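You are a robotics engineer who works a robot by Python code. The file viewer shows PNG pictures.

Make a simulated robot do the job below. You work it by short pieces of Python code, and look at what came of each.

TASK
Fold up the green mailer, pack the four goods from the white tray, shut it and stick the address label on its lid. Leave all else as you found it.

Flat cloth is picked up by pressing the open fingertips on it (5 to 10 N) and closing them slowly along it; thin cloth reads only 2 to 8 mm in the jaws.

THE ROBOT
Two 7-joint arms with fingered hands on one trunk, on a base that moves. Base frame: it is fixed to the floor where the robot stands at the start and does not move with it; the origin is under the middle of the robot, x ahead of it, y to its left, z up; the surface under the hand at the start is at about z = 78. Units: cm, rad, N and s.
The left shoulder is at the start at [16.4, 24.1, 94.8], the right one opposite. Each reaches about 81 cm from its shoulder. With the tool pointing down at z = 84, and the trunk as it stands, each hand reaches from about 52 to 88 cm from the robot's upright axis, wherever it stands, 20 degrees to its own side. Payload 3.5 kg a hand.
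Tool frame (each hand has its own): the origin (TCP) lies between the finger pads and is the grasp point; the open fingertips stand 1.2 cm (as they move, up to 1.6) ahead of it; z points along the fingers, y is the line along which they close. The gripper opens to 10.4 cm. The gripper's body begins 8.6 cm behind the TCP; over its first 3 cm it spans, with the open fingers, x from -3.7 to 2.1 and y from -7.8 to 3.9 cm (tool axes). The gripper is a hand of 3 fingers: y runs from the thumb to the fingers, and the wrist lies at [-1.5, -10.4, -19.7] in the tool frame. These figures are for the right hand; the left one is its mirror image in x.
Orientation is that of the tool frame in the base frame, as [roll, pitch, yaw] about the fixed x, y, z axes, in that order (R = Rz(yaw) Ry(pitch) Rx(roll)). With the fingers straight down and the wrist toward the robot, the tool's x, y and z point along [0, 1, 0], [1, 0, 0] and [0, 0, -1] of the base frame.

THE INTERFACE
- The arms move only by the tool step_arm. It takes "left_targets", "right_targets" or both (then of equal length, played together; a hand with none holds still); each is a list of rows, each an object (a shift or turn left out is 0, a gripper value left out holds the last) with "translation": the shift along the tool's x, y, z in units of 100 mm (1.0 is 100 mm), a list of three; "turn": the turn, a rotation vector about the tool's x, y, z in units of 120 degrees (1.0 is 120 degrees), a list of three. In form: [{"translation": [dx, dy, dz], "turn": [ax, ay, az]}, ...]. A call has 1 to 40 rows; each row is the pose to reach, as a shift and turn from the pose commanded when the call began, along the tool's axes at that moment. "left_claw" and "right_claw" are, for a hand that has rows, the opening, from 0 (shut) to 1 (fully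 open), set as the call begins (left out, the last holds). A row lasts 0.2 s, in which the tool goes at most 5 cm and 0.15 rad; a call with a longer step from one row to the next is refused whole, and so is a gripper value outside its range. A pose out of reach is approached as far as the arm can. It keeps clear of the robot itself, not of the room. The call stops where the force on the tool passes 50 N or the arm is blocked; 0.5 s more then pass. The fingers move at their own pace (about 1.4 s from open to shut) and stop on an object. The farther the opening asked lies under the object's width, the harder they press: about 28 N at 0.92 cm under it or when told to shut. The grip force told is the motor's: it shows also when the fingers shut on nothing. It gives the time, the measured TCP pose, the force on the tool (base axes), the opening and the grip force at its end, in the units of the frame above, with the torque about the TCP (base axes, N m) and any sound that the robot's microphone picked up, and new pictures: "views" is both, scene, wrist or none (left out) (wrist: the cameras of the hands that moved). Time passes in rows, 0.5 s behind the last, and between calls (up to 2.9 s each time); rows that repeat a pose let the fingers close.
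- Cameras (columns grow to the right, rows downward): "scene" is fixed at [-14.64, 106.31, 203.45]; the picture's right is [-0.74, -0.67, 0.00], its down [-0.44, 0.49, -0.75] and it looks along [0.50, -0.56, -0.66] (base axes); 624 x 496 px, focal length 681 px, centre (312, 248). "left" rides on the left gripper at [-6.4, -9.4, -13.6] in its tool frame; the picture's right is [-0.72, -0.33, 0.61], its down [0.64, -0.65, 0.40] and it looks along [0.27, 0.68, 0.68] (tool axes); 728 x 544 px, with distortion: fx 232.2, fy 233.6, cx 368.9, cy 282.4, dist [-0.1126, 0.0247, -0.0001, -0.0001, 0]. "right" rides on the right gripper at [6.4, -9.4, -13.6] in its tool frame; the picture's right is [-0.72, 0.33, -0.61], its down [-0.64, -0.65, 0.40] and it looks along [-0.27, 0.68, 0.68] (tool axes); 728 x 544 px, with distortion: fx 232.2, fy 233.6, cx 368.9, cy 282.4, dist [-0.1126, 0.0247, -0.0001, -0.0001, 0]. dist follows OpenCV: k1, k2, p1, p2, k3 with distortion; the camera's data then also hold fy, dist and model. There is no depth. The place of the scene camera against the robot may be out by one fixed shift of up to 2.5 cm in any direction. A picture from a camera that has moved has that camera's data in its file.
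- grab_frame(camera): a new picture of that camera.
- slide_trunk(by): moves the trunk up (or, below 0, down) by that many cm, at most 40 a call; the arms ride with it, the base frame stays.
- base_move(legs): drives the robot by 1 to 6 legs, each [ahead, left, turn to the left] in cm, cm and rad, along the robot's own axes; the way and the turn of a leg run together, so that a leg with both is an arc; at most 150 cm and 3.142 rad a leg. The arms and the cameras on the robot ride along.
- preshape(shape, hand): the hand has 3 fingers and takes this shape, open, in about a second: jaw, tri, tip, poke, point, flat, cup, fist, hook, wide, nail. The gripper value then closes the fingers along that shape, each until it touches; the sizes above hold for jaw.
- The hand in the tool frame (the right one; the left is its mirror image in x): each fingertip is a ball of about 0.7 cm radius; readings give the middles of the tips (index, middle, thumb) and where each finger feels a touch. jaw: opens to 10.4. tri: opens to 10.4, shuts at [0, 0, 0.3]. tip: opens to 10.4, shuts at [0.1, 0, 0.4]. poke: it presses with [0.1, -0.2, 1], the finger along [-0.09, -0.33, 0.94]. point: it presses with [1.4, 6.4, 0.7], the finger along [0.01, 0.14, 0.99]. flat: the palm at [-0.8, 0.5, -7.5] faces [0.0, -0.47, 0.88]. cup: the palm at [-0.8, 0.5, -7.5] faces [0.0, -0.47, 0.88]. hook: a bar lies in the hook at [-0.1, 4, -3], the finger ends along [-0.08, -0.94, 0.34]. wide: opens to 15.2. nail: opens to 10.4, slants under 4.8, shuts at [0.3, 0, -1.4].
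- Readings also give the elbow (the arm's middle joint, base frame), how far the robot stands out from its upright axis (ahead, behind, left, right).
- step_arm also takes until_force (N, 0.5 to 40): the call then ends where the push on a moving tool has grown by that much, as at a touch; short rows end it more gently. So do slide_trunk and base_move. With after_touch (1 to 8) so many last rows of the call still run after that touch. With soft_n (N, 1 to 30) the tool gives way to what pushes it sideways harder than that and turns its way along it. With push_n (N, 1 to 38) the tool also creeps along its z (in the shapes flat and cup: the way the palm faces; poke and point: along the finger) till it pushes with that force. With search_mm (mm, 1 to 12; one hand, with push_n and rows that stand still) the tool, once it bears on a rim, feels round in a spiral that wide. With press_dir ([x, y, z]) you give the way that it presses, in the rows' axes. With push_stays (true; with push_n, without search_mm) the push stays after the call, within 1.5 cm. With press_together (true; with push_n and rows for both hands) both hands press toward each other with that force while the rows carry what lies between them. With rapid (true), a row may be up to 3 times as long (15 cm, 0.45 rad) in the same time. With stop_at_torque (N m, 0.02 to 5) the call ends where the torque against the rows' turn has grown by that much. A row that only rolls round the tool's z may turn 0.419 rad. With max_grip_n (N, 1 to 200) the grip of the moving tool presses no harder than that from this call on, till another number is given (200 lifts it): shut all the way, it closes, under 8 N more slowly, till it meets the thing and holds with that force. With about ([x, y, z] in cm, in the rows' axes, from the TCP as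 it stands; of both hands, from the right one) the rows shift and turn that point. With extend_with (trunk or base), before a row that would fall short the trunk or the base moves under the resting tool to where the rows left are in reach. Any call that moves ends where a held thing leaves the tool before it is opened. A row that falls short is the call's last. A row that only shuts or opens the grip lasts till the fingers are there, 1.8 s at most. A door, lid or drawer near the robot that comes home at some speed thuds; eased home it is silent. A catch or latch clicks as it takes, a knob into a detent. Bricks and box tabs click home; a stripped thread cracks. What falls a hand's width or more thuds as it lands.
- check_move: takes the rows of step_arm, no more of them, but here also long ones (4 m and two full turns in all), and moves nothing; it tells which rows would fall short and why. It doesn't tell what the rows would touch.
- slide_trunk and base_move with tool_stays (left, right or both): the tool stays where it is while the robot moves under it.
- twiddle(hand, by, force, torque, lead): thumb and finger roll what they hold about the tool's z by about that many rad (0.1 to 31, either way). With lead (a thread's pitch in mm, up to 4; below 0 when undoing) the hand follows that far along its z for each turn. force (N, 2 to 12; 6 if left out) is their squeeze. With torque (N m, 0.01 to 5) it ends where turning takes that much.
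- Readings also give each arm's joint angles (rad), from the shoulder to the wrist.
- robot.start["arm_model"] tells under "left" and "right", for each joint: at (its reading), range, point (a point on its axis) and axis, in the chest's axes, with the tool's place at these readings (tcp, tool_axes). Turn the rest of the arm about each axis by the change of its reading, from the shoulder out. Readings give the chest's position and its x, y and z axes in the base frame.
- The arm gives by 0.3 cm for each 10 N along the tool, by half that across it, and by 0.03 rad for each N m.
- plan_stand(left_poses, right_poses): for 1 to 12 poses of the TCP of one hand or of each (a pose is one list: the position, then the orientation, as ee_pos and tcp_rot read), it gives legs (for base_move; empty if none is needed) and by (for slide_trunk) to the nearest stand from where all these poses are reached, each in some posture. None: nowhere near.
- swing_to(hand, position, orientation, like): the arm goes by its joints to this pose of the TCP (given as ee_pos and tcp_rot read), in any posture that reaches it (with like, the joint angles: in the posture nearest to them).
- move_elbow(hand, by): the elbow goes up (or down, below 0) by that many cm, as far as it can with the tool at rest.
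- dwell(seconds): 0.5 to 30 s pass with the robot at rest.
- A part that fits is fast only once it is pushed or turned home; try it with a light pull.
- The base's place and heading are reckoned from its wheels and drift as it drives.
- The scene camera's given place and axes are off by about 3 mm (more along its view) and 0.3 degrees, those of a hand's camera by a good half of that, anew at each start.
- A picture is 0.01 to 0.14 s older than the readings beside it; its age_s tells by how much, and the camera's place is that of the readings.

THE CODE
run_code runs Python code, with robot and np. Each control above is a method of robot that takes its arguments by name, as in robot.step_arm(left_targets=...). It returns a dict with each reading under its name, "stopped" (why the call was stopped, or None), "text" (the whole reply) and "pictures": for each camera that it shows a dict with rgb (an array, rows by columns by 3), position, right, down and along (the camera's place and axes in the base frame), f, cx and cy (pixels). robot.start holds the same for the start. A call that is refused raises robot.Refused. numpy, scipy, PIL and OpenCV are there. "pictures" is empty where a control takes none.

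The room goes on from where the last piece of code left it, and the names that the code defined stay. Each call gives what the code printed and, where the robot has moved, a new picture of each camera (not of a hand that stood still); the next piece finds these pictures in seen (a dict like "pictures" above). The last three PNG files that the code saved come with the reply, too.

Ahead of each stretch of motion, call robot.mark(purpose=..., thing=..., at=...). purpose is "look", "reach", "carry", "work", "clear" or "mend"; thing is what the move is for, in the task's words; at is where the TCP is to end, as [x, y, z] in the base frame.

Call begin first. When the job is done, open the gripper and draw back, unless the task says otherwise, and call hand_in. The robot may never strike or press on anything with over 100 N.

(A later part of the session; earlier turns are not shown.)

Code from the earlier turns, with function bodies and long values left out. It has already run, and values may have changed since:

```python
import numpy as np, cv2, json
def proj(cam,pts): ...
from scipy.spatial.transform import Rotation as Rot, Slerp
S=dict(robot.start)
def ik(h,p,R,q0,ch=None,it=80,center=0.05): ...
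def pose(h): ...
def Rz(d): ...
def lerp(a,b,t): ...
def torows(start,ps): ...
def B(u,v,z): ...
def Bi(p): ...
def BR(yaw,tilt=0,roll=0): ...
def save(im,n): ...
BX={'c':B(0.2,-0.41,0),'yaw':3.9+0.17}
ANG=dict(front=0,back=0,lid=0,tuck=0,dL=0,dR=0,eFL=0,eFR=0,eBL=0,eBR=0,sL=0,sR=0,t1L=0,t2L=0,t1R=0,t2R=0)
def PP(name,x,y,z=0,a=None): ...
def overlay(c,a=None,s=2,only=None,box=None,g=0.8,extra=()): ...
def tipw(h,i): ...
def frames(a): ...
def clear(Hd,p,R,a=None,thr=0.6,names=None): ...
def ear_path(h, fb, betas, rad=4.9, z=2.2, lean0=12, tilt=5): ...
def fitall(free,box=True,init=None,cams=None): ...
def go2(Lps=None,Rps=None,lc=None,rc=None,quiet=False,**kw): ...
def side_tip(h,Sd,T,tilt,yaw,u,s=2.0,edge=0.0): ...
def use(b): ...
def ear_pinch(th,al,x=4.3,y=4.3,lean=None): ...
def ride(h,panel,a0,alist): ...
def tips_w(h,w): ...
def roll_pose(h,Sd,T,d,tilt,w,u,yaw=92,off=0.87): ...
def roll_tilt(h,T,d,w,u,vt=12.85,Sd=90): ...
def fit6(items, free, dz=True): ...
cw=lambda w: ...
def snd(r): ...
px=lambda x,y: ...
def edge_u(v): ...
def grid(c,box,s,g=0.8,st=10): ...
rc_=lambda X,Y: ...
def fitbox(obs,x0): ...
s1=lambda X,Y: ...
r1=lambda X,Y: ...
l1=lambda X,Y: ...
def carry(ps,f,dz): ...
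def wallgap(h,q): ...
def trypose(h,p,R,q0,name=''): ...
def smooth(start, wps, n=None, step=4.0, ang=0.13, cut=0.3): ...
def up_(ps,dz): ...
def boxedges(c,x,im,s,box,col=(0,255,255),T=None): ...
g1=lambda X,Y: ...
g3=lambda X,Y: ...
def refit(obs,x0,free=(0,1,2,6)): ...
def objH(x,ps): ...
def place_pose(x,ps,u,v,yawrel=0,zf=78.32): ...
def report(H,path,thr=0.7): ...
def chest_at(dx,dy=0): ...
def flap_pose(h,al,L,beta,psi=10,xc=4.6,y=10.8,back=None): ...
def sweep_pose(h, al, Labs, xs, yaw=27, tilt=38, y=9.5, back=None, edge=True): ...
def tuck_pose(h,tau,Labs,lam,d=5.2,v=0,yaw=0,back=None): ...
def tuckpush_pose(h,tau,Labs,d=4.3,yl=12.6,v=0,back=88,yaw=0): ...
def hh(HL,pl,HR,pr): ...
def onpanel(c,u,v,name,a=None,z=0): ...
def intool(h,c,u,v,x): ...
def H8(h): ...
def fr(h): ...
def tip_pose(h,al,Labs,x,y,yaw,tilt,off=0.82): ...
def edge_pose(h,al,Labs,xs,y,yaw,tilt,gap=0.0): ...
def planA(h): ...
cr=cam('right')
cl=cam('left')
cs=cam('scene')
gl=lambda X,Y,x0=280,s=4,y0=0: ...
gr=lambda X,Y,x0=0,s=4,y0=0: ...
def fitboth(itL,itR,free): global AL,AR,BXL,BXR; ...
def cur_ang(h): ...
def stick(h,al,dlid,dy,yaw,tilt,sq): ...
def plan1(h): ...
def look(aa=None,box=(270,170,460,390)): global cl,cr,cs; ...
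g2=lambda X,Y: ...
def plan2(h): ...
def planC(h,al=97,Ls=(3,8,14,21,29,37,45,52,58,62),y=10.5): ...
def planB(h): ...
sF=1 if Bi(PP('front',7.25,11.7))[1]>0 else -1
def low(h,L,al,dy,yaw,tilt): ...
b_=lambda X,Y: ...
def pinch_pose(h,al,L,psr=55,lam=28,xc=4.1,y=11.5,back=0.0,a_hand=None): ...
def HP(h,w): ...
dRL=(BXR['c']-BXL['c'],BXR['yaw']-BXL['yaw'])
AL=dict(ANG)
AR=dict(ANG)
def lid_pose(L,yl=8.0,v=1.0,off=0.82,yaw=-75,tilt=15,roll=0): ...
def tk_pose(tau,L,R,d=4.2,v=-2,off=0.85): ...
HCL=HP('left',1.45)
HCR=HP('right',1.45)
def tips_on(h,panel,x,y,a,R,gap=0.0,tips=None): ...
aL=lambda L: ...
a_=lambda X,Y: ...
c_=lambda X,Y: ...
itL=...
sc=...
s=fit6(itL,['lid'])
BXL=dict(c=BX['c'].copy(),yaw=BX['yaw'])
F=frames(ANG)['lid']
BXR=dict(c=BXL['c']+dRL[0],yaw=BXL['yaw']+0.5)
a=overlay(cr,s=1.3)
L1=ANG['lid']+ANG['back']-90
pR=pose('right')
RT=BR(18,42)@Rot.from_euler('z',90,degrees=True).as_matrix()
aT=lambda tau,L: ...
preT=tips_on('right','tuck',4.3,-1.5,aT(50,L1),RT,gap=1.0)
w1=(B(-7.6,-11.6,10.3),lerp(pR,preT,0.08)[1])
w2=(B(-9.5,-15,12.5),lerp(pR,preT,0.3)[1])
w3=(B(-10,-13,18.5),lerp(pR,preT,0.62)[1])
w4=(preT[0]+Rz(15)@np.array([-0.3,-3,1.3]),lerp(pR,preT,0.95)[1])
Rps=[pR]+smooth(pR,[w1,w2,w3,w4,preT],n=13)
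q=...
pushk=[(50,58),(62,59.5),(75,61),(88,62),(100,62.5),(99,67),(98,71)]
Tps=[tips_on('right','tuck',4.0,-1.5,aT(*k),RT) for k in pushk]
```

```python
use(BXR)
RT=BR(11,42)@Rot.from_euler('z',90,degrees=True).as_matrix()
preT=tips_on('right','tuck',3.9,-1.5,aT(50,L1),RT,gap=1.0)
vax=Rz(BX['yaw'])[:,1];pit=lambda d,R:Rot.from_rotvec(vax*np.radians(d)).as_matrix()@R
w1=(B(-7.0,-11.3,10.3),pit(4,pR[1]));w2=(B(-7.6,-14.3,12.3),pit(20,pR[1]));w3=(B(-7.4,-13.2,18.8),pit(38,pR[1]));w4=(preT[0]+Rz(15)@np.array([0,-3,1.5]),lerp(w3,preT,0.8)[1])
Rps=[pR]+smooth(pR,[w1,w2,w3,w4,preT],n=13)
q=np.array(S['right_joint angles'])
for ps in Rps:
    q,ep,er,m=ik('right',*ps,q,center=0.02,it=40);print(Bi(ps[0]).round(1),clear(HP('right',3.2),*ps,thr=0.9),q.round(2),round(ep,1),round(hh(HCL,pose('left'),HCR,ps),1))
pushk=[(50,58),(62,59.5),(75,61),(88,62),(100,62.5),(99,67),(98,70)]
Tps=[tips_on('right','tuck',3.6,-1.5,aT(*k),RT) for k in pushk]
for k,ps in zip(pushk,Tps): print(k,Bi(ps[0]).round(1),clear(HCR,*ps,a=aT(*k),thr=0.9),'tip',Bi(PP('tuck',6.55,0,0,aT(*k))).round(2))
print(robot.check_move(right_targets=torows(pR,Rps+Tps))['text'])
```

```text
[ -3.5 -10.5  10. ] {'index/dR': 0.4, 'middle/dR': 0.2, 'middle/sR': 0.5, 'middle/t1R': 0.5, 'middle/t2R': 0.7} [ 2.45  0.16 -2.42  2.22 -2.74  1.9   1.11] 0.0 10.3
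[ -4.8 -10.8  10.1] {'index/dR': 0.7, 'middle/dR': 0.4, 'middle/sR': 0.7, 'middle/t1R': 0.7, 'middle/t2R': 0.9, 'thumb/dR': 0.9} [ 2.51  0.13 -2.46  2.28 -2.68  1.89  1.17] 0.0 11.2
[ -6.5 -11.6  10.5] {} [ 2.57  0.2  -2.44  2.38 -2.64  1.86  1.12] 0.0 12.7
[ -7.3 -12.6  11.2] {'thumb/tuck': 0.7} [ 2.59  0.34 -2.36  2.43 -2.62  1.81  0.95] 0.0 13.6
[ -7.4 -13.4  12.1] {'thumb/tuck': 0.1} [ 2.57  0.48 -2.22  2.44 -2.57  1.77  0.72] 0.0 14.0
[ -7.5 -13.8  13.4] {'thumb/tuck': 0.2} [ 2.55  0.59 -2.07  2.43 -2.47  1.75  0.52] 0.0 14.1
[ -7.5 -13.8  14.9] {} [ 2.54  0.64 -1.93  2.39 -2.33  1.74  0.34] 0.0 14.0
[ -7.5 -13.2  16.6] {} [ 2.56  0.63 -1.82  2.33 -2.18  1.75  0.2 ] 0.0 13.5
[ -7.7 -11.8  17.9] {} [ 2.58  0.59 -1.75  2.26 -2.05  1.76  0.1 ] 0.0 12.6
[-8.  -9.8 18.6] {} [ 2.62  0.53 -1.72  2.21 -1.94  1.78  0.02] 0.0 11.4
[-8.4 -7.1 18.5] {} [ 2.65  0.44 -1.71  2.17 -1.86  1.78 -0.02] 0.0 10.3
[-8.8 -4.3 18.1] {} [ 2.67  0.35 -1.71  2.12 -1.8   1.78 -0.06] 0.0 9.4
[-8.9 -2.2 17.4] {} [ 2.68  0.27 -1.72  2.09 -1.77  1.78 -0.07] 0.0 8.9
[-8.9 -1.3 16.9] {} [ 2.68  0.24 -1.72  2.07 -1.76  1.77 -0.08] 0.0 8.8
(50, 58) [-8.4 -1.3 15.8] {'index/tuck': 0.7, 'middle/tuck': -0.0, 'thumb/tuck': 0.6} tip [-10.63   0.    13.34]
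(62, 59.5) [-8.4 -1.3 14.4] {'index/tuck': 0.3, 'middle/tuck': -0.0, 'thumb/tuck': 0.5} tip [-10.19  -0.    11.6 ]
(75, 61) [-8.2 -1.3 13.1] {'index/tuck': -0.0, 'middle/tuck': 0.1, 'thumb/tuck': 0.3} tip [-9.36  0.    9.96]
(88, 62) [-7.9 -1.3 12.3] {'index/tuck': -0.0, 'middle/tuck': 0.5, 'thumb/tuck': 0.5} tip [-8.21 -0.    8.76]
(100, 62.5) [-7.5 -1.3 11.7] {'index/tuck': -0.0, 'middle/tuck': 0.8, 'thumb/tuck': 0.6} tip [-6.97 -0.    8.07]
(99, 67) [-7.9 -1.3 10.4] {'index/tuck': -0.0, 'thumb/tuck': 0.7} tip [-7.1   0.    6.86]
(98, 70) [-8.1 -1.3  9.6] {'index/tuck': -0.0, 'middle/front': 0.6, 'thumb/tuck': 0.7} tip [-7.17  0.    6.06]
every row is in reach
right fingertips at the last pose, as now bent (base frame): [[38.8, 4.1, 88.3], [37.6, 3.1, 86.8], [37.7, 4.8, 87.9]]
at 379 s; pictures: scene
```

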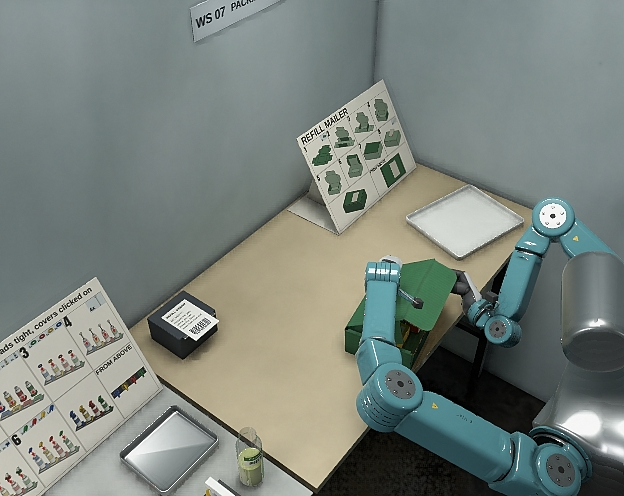

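```python
use(BXR)
w1=(B(-7.2,-11.4,10.2),pit(4,pR[1]));w2=(B(-7.6,-15.7,11.6),pit(19,pR[1]));w3=(B(-7.2,-14.4,19),pit(38,pR[1]))
Rps=[pR]+smooth(pR,[w1,w2,w3,w4,preT],n=13)
print([clear(HP('right',3.2),*ps,thr=0.9) for ps in Rps[2:]])
Lps=[up_(pose('left'),-0.45)]
t=robot.check_move(right_targets=torows(pR,Rps))['text'];print(t);assert t.startswith('every')
robot.mark(purpose='reach',thing='tuck flap of the mailer',at=preT[0].round(1).tolist())
r=go2(Lps,Rps,rc=cw(3.2))
look()
```

```text
[{}, {}, {}, {}, {}, {}, {}, {}, {}, {}, {}, {}]
every row is in reach
right fingertips at the last pose, as now bent (base frame): [[38.0, 3.8, 95.5], [36.8, 2.9, 94.1], [37.0, 4.5, 95.2]]
t 382.4 stopped: None
  left [48.62, 9.7, 90.25] rot [2.933, -0.136, 0.472] F [0.0, 0.7, 0.2] T [-0.01, 0.0, -0.03] op 0.0 grip 12.0 elb [23.43, 43.69, 106.48]
     tips [[-0.54, 0.27, 0.34], [1.02, 0.08, 0.39], [0.09, -0.43, 0.2]] q [2.402, 0.492, -1.817, 1.503, 1.958, -0.7, -0.197]
  right [37.28, 3.58, 95.22] rot [-3.138, -0.736, 0.468] F [-1.4, -0.9, 0.4] T [-0.06, 0.02, -0.03] op 1.95 grip 0.1 elb [19.47, -20.8, 115.79]
     tips [[0.68, 1.66, 0.36], [-1.06, 1.6, 0.48], [0.0, -1.72, 0.34]] q [2.728, 0.241, -1.766, 2.072, -1.728, 1.721, -0.07]
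   right_touch : [None, [-1.49, 1.39, 1.23], None]
   left joints allow a turn about the tool's z of : [1.222, -1.396]
   right joints allow a turn about the tool's z of : [3.491, -2.443]
at 382 s; pictures: scene, right, left, lr.png, s_box.png
```

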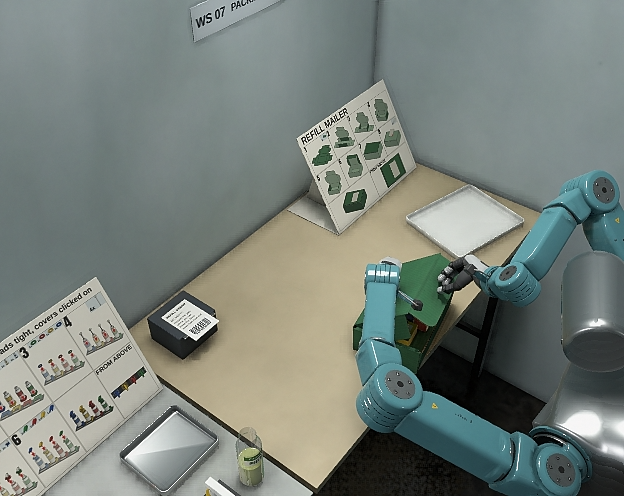

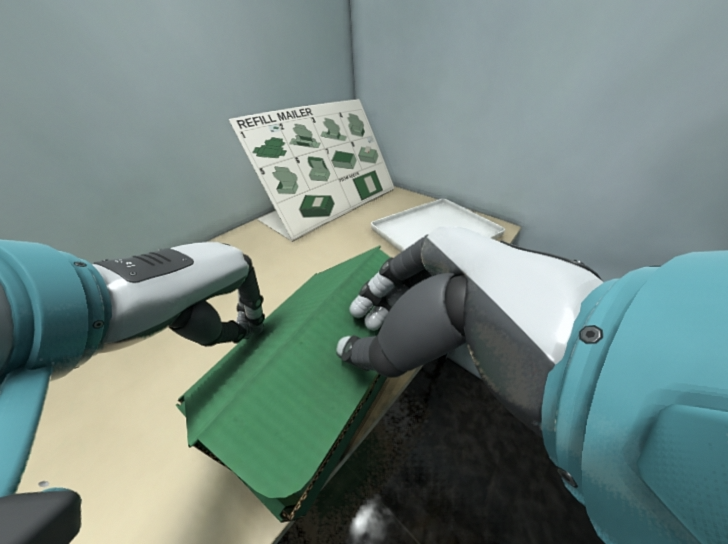

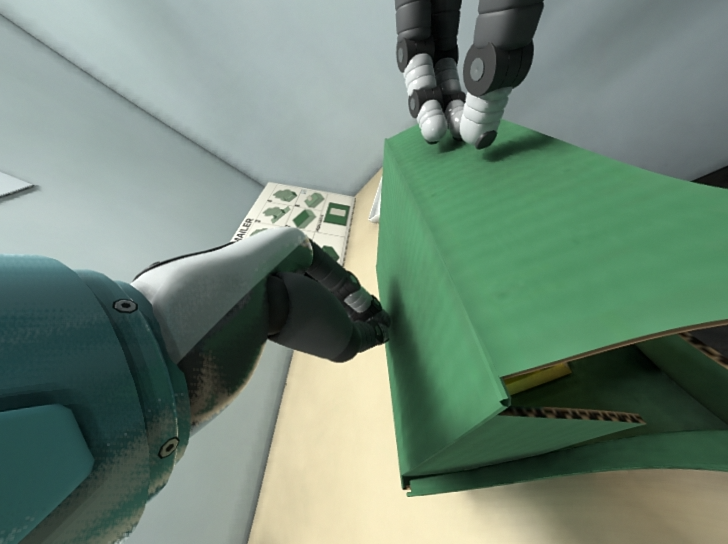

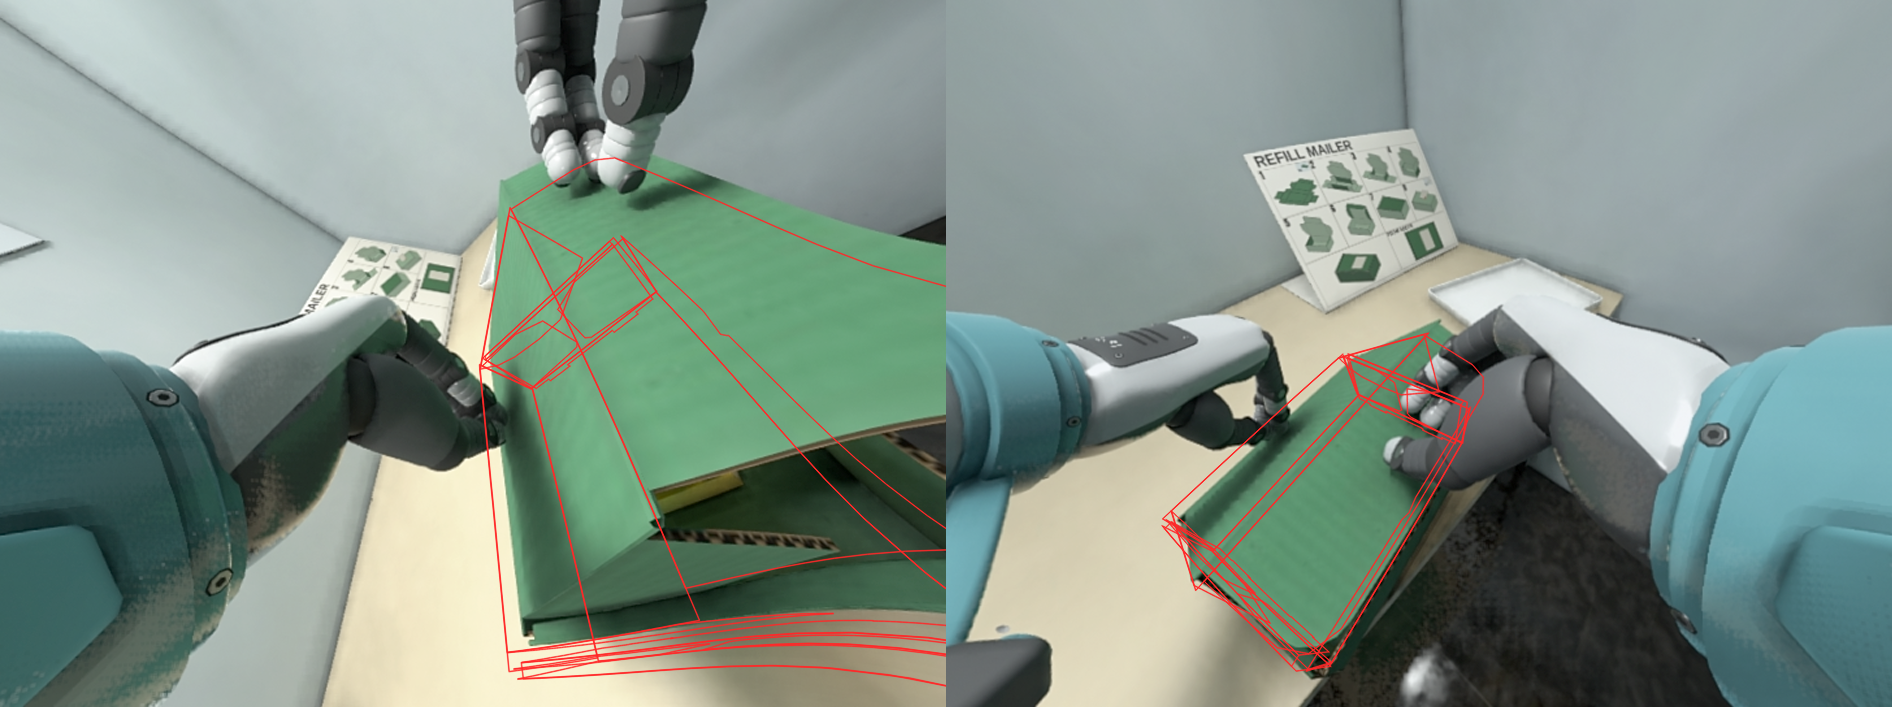

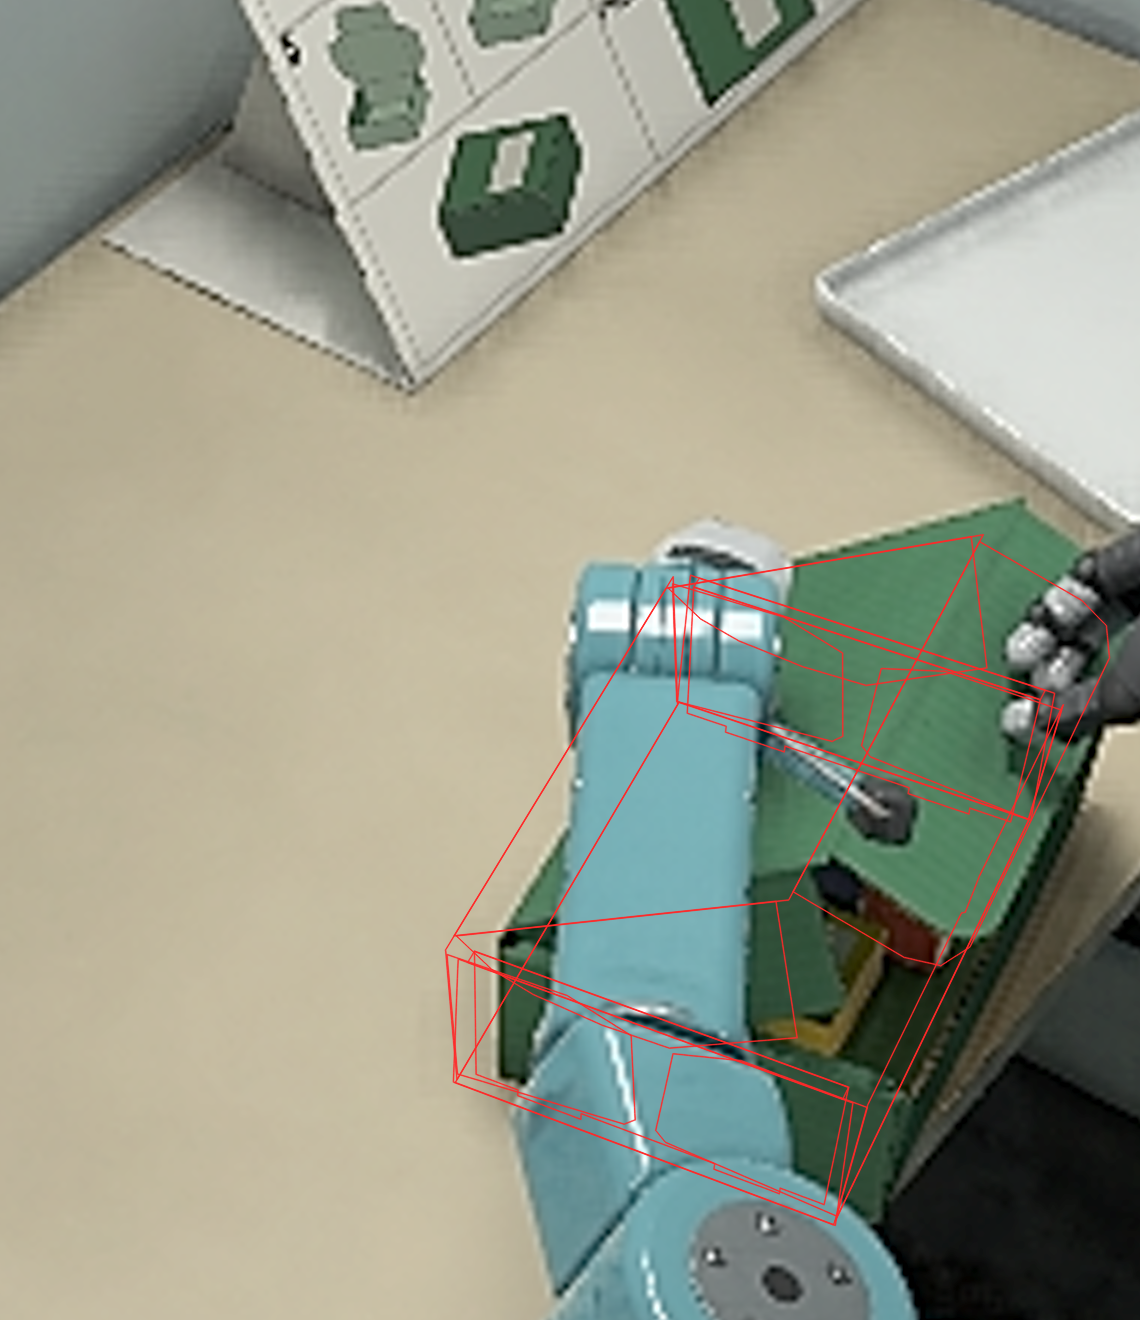

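```python
save(grid(cl,(350,100,728,520),4,g=0.7),'z1.png')
save(grid(cr,(160,230,440,544),5.5,g=0.6),'z3.png')
```

```text
at 382 s; pictures: z1.png, z3.png
```

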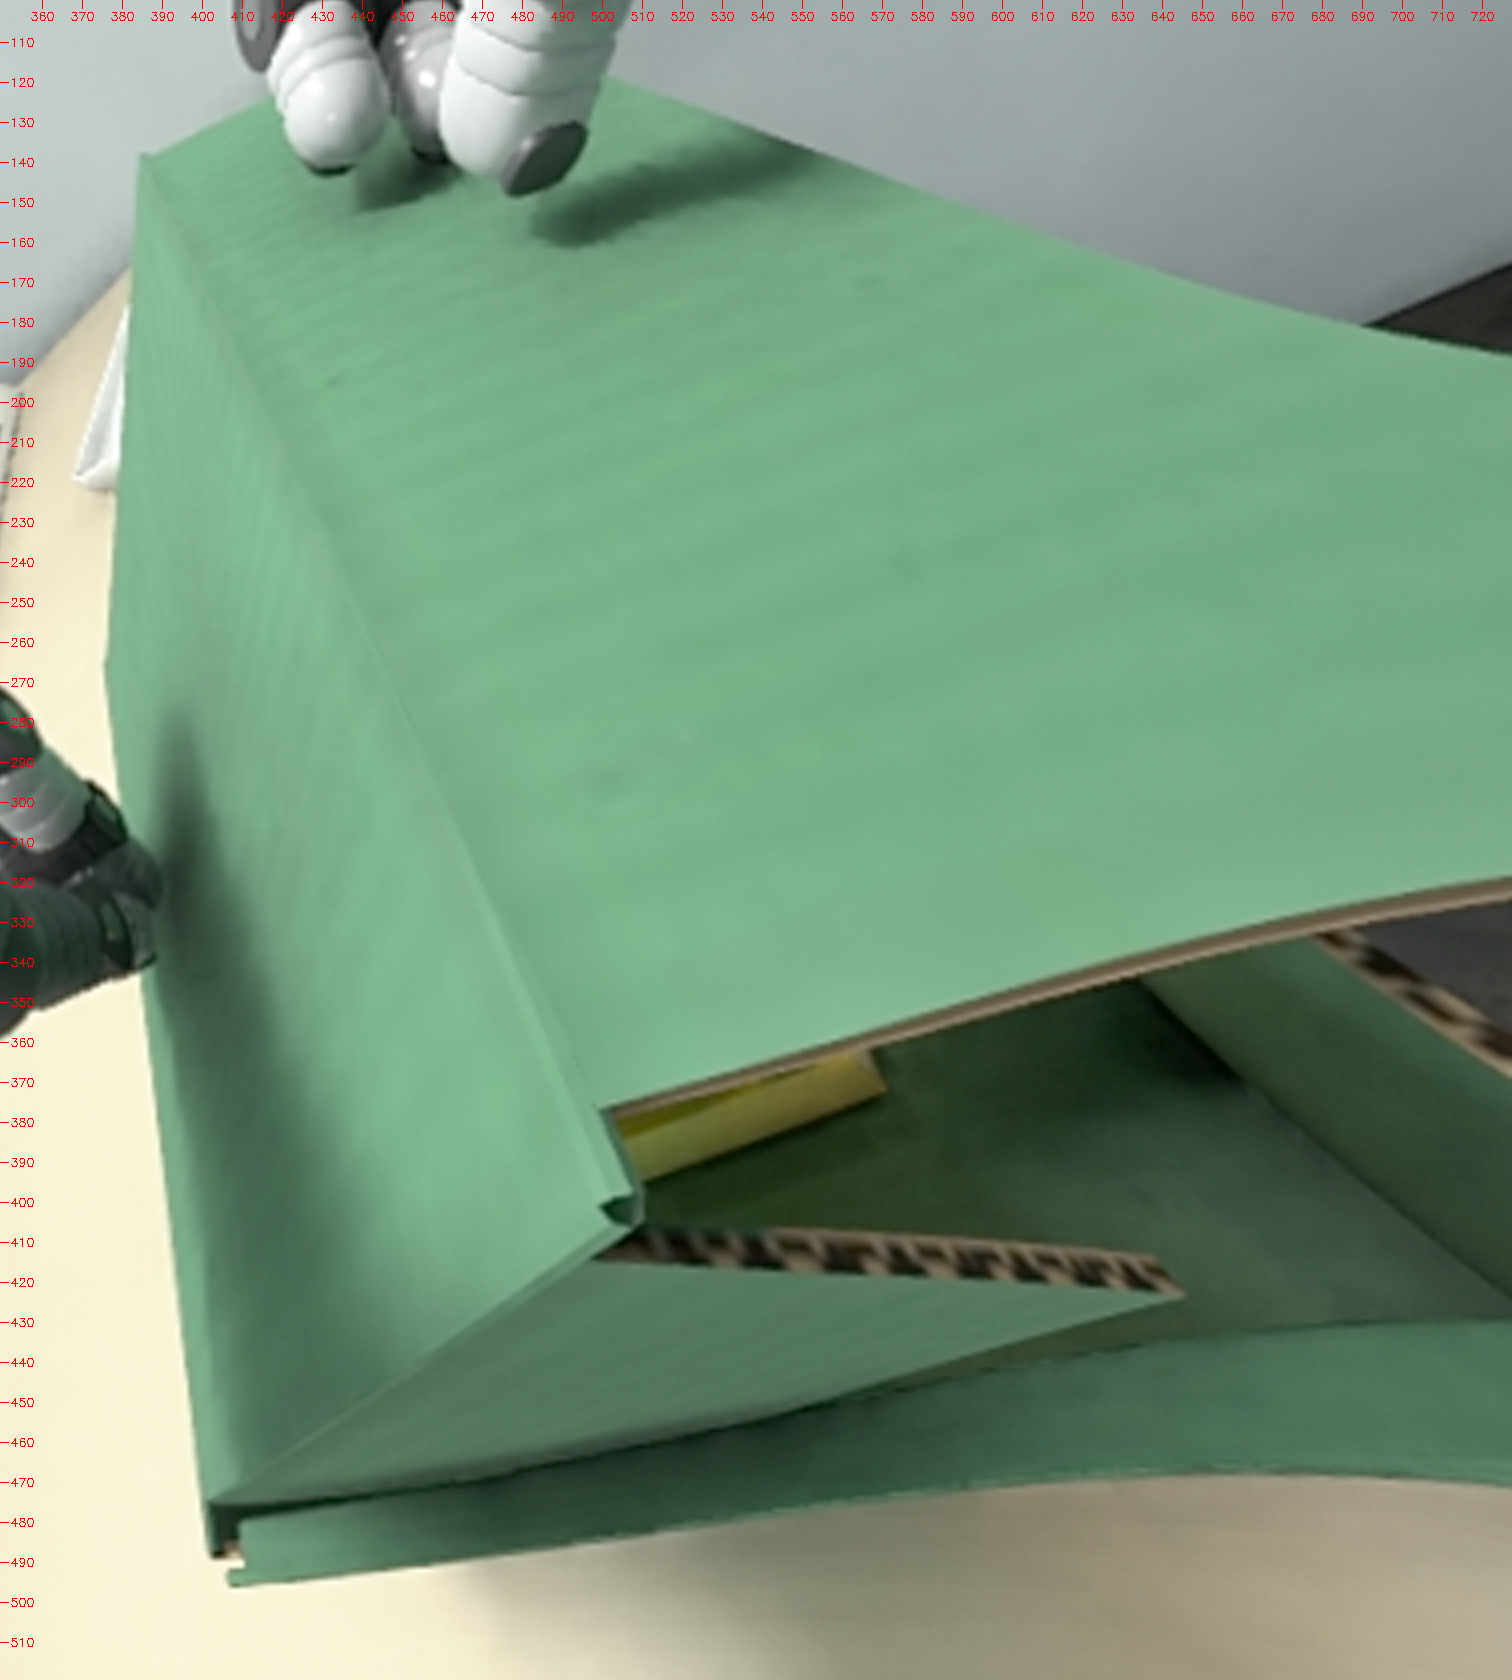

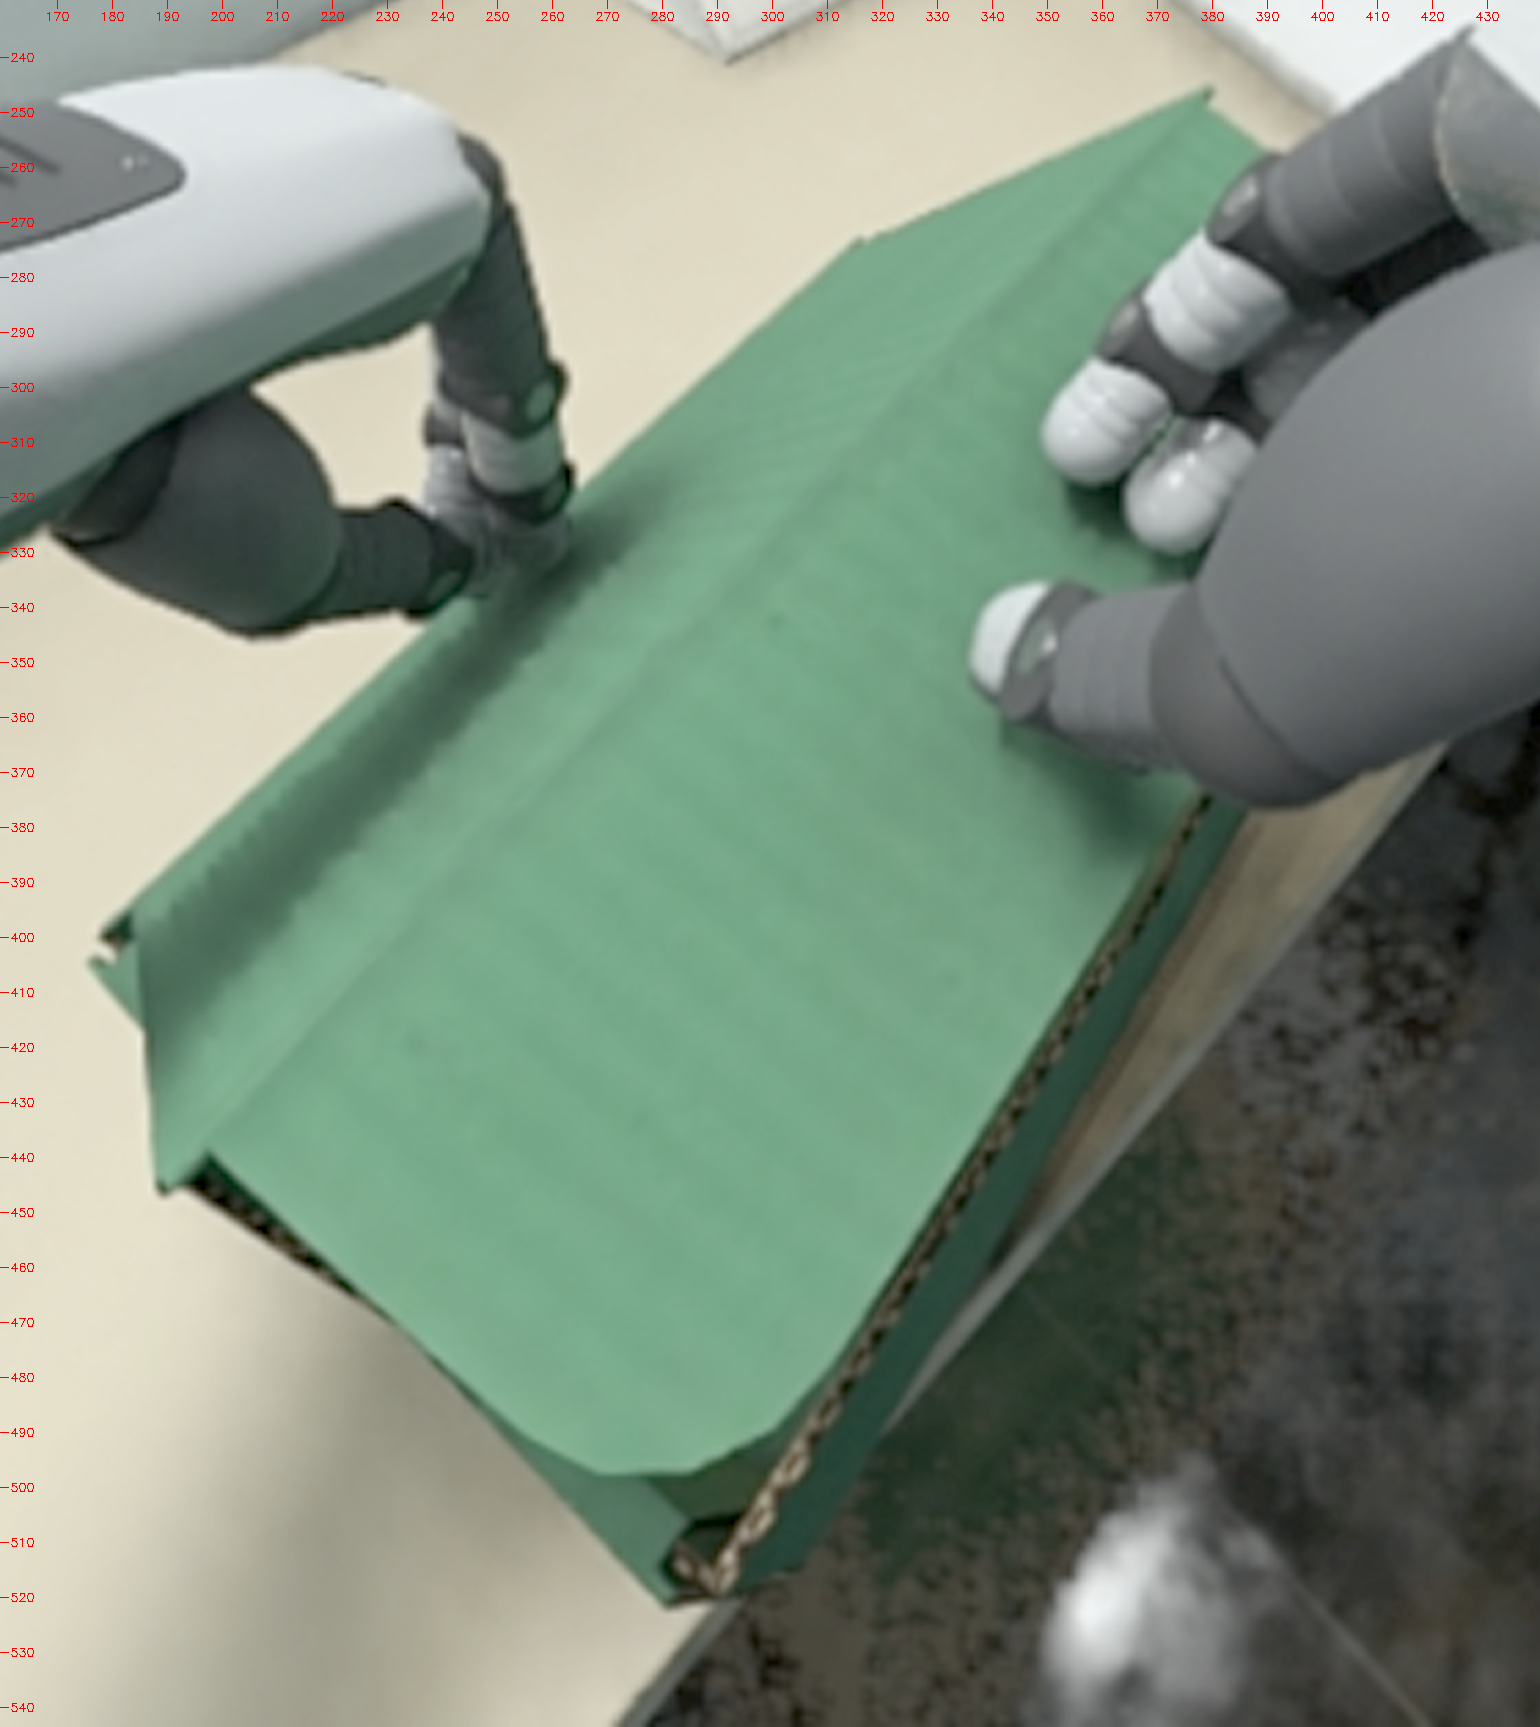

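```python
a_=lambda X,Y:gl(X,Y,350,4,100);b_=lambda X,Y:gr(X,Y,160,5.5,230)
sLb=8 if Bi(PP('sL',7.4,8))[0]>0 else -8
itL=[(cl,'lid',(15.4,-10.9,-0.12),a_(141,153)),(cl,'lid',(15.4,10.45,-0.12),a_(596,1110)),(cl,'lid',(0,10.9,-0.12),a_(208,1500)),(cl,'back',(7.33,-11.7,-0.12),a_(104,660)),(cl,'back',(7.33,11.7,-0.12),a_(211,1556)),(cl,'dL',(6.4,-12.5,0),a_(1168,1276)),(cl,'sL',(7.45,sLb,-0.12),a_(228,1586))]
itR=[(cr,'lid',(15.4,-10.9,-0.12),b_(1212,90)),(cr,'lid',(15.4,10.9,-0.12),b_(162,1194)),(cr,'back',(7.33,-11.7,-0.12),b_(862,238)),(cr,'back',(7.33,11.7,-0.12),b_(99,936)),(cr,'sL',(7.45,sLb,-0.12),b_(88,962)),(cr,'front',(7.25,11.7*sF,0),b_(718,1588)),(cr,'sL',(7.45,-sLb,-0.12),b_(666,1606)),(cr,'base',(-8,11.9,-0.15),b_(797,1570))]
fitboth(itL,itR,['lid'])
use(BXR);AR['tuck']=50
for tau in(48,52,56):
    F=frames({**AR,'tuck':tau})['tuck'];p,R=pose('right');print(tau,(np.linalg.inv(F)@np.r_[p+R@np.array(S['right_touch'][1]),1])[:3].round(2),onpanel(cr,*b_(900,1270),'tuck',{**AR,'tuck':tau},z=-0.12))
use(BXL);F=frames(AL)['lid']
for i in range(3): print((np.linalg.inv(F)@np.r_[tipw('left',i),1])[:3].round(2))
use(BXR);a=overlay(cr,AR,s=1.3);use(BXL);save(np.hstack([overlay(cl,AL,s=1.3),a]),'lr.png')
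print('front corners',B(-7.92,11.87,0).round(1),B(-7.92,-11.87,0).round(1))
```

```text
{'lid': np.float64(57.9)} [44.15  6.15 78.41] 14.6 rms 1.3
[ 1.2  0.8 -0.4  1.4 -2.8  0.  -0.3  1.  -1.4 -0.2  1.2 -2.2  2.1 -1.   0.1]
{'lid': np.float64(58.3)} [44.19  6.55 78.33] 14.7 rms 1.1
[-1.   1.3  0.7 -1.5 -1.3 -0.4 -0.6 -2.1  0.3  0.1 -0.3  2.1 -0.1  0.4  1.4  0.6 -0. ]
48 [ 4.08 -2.53  0.87] [ 6.65  7.11 -0.12]
52 [ 4.13 -2.53  0.58] [ 6.64  7.11 -0.12]
56 [ 4.16 -2.53  0.29] [ 6.66  7.1  -0.12]
[ 5.67  1.87 -1.02]
[ 4.58  2.38 -2.03]
[ 5.36  2.7  -1.36]
front corners [33.5 15.6 78.4] [39.5 -7.3 78.4]
at 382 s; pictures: lr.png
```

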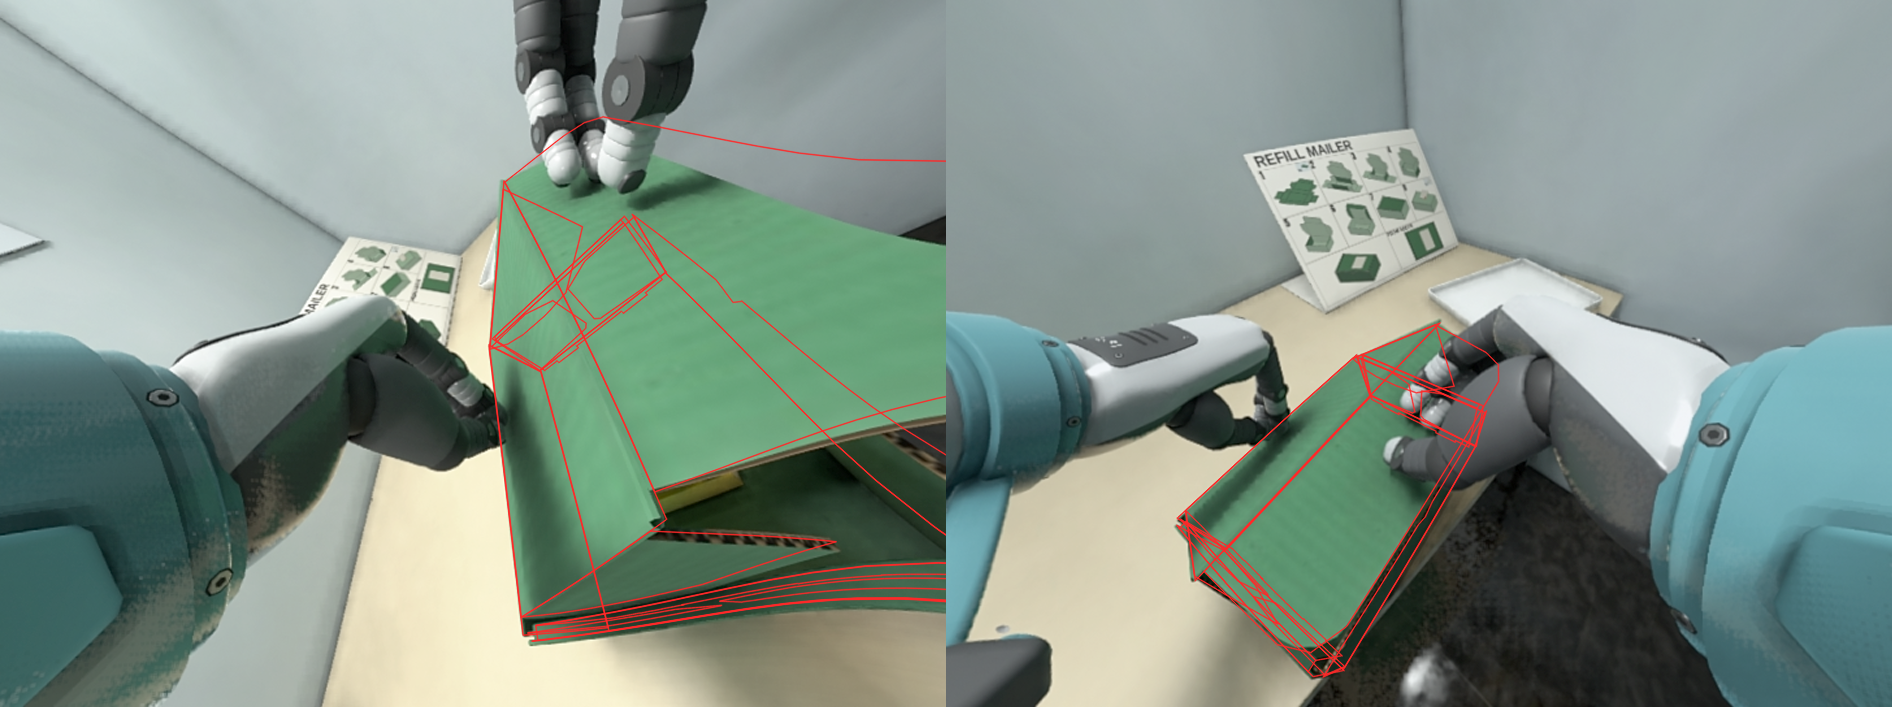

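```python
ANG.update(tuck=61)
TL_=S['left_fingertips'];TR_=S['right_fingertips'];RL=pose('left')[1];RT=pose('right')[1]
def LP(L,y=6.6,v=1.0,gap=-0.12): return tips_on('left','lid',y,v,aL(L),RL,gap=gap,tips=TL_)
def TP(tau,L,d=3.7,v=0.2,gap=0.0): return tips_on('right','tuck',d,v,aT(tau,L),RT,gap=gap,tips=TR_)
use(BXR);F=frames(ANG)['tuck'];print([(np.linalg.inv(F)@np.r_[tipw('right',i),1])[:3].round(2) for i in range(3)])
ks=[(62,52.5),(66,53.5),(72,55.5),(79,57.5),(86,59.3),(93,60.7),(98,61.6),(101,62)]
Lps=[LP(52.3,6.3,1.6,0.25)]+[LP(L,6.6,1.2) for tau,L in ks[1:]]
Rps=[TP(tau,L,3.7,-0.6 if i==0 else 0.0,0.1 if i==0 else 0) for i,(tau,L) in enumerate(ks)]
for k,pl,pr in zip(ks,Lps,Rps):
    use(BXR);c=clear(HP('right',3.3),*pr,a=aT(*k),thr=0.7);use(BXL);print(k,Bi(pl[0]).round(2),Bi(pr[0]).round(2),c,clear(HCL,*pl,a=aT(*k),thr=0.7),round(hh(HCL,pl,HP('right',3.3),pr),1))
print(Bi(pose('left')[0]).round(2),Bi(pose('right')[0]).round(2))
print(robot.check_move(left_targets=torows(pose('left'),Lps+[LP(70),LP(91)]),right_targets=torows(pose('right'),Rps+[TP(98,70)]*2))['text'])
```

```text
[array([ 2.42, -2.58, -1.54]), array([ 4.01, -2.78, -0.86]), array([ 3.72,  0.61, -1.63])]
(62, 52.5) [ 4.37  1.59 12.54] [-7.63  0.23 16.6 ] {'index/tuck': 0.7, 'middle/tuck': 0.2} {'index/lid': 0.3, 'thumb/lid': 0.4} 7.9
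(66, 53.5) [ 3.8   1.19 12.32] [-7.68  0.83 15.91] {'index/tuck': 0.4, 'middle/tuck': 0.1} {'index/lid': -0.1, 'thumb/lid': -0.0} 7.0
(72, 55.5) [ 3.62  1.19 12.15] [-7.79  0.83 14.87] {'index/tuck': 0.2, 'middle/tuck': 0.1} {'index/lid': -0.1, 'thumb/lid': -0.0} 6.4
(79, 57.5) [ 3.45  1.19 11.96] [-7.74  0.83 13.79] {'index/tuck': -0.0, 'middle/tuck': 0.1, 'thumb/tuck': 0.6} {'index/lid': -0.1, 'thumb/lid': -0.0} 5.6
(86, 59.3) [ 3.31  1.19 11.79] [-7.77  0.83 12.98] {'index/tuck': -0.0, 'middle/tuck': 0.3} {'index/lid': -0.1, 'thumb/lid': -0.1} 5.2
(93, 60.7) [ 3.2   1.19 11.65] [-7.7   0.83 12.29] {'index/tuck': -0.0, 'middle/tuck': 0.6} {'index/lid': -0.1, 'thumb/lid': -0.1} 4.7
(98, 61.6) [ 3.13  1.19 11.56] [-7.6   0.83 11.84] {'index/tuck': 0.0} {'index/lid': -0.1, 'thumb/lid': -0.1} 4.4
(101, 62) [ 3.1   1.19 11.52] [-7.51  0.83 11.61] {'index/tuck': 0.0} {'index/lid': -0.1, 'thumb/lid': -0.1} 4.2
[ 5.23  2.3  11.84] [-7.29 -0.75 16.81]
every row is in reach
left fingertips at the last pose, as now bent (base frame): [[45.3, 6.9, 86.1], [46.7, 7.8, 86.4], [45.6, 7.8, 86.2]]
right fingertips at the last pose, as now bent (base frame): [[37.3, 4.1, 88.1], [36.2, 3.6, 86.9], [35.3, 6.8, 87.7]]
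at 382 s; pictures: scene
```

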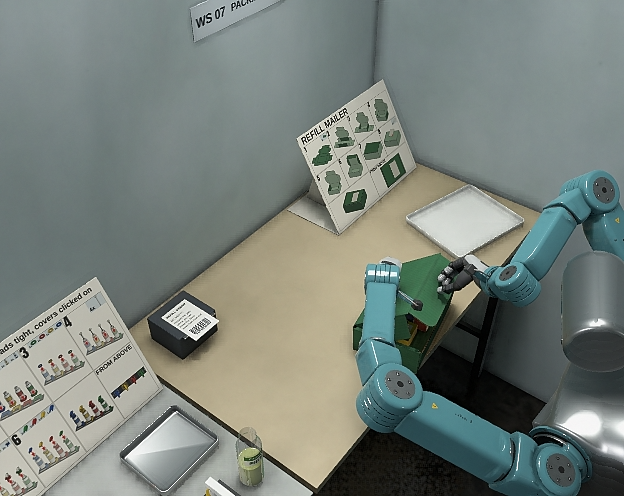

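```python
Lps=[LP(52.3,6.3,1.6,0.2)]+[LP(L,6.6,1.2,-0.2) for tau,L in ks[1:]]
ds=[4.1,4.4,4.6,4.7,4.7,4.7,4.7,4.7]
Rps=[TP(tau,L,ds[i],-0.6 if i==0 else 0.0,0.1 if i==0 else -0.05) for i,(tau,L) in enumerate(ks)]
print(hh(HCL,Lps[-1],HP('right',3.3),Rps[-1]),hh(HCL,LP(73),HP('right',3.3),TP(94,73,3.3)))
robot.mark(purpose='work',thing='tuck flap of the mailer',at=Rps[-1][0].round(1).tolist())
r=go2(Lps,Rps)
ANG.update(aT(101,62))
look()
```

```text
3.914582830313284 3.6086808998618185
t 384.3 stopped: None
  left [46.78, 7.91, 89.78] rot [2.933, -0.136, 0.472] F [-0.1, 0.1, 0.1] T [-0.01, -0.01, 0.01] op 0.0 grip 12.3 elb [23.22, 42.71, 107.16]
     tips [[-0.54, 0.27, 0.34], [1.02, 0.08, 0.39], [0.09, -0.43, 0.2]] q [2.431, 0.476, -1.843, 1.578, 1.894, -0.658, -0.079]
  right [36.24, 5.13, 89.15] rot [-3.138, -0.738, 0.468] F [-3.4, -0.1, 2.1] T [0.03, -0.01, -0.01] op 1.74 grip 0.1 elb [21.5, -17.78, 113.6]
     tips [[0.6, 1.57, 0.34], [-1.06, 1.6, 0.48], [0.0, -1.72, 0.34]] q [2.63, 0.138, -1.834, 2.136, -1.806, 1.717, 0.122]
   right_touch : [[1.01, 1.58, 1.24], None, None]
   left joints allow a turn about the tool's z of : [1.222, -2.793]
   right joints allow a turn about the tool's z of : [3.665, -1.396]
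at 384 s; pictures: scene, right, left, lr.png, s_box.png
```

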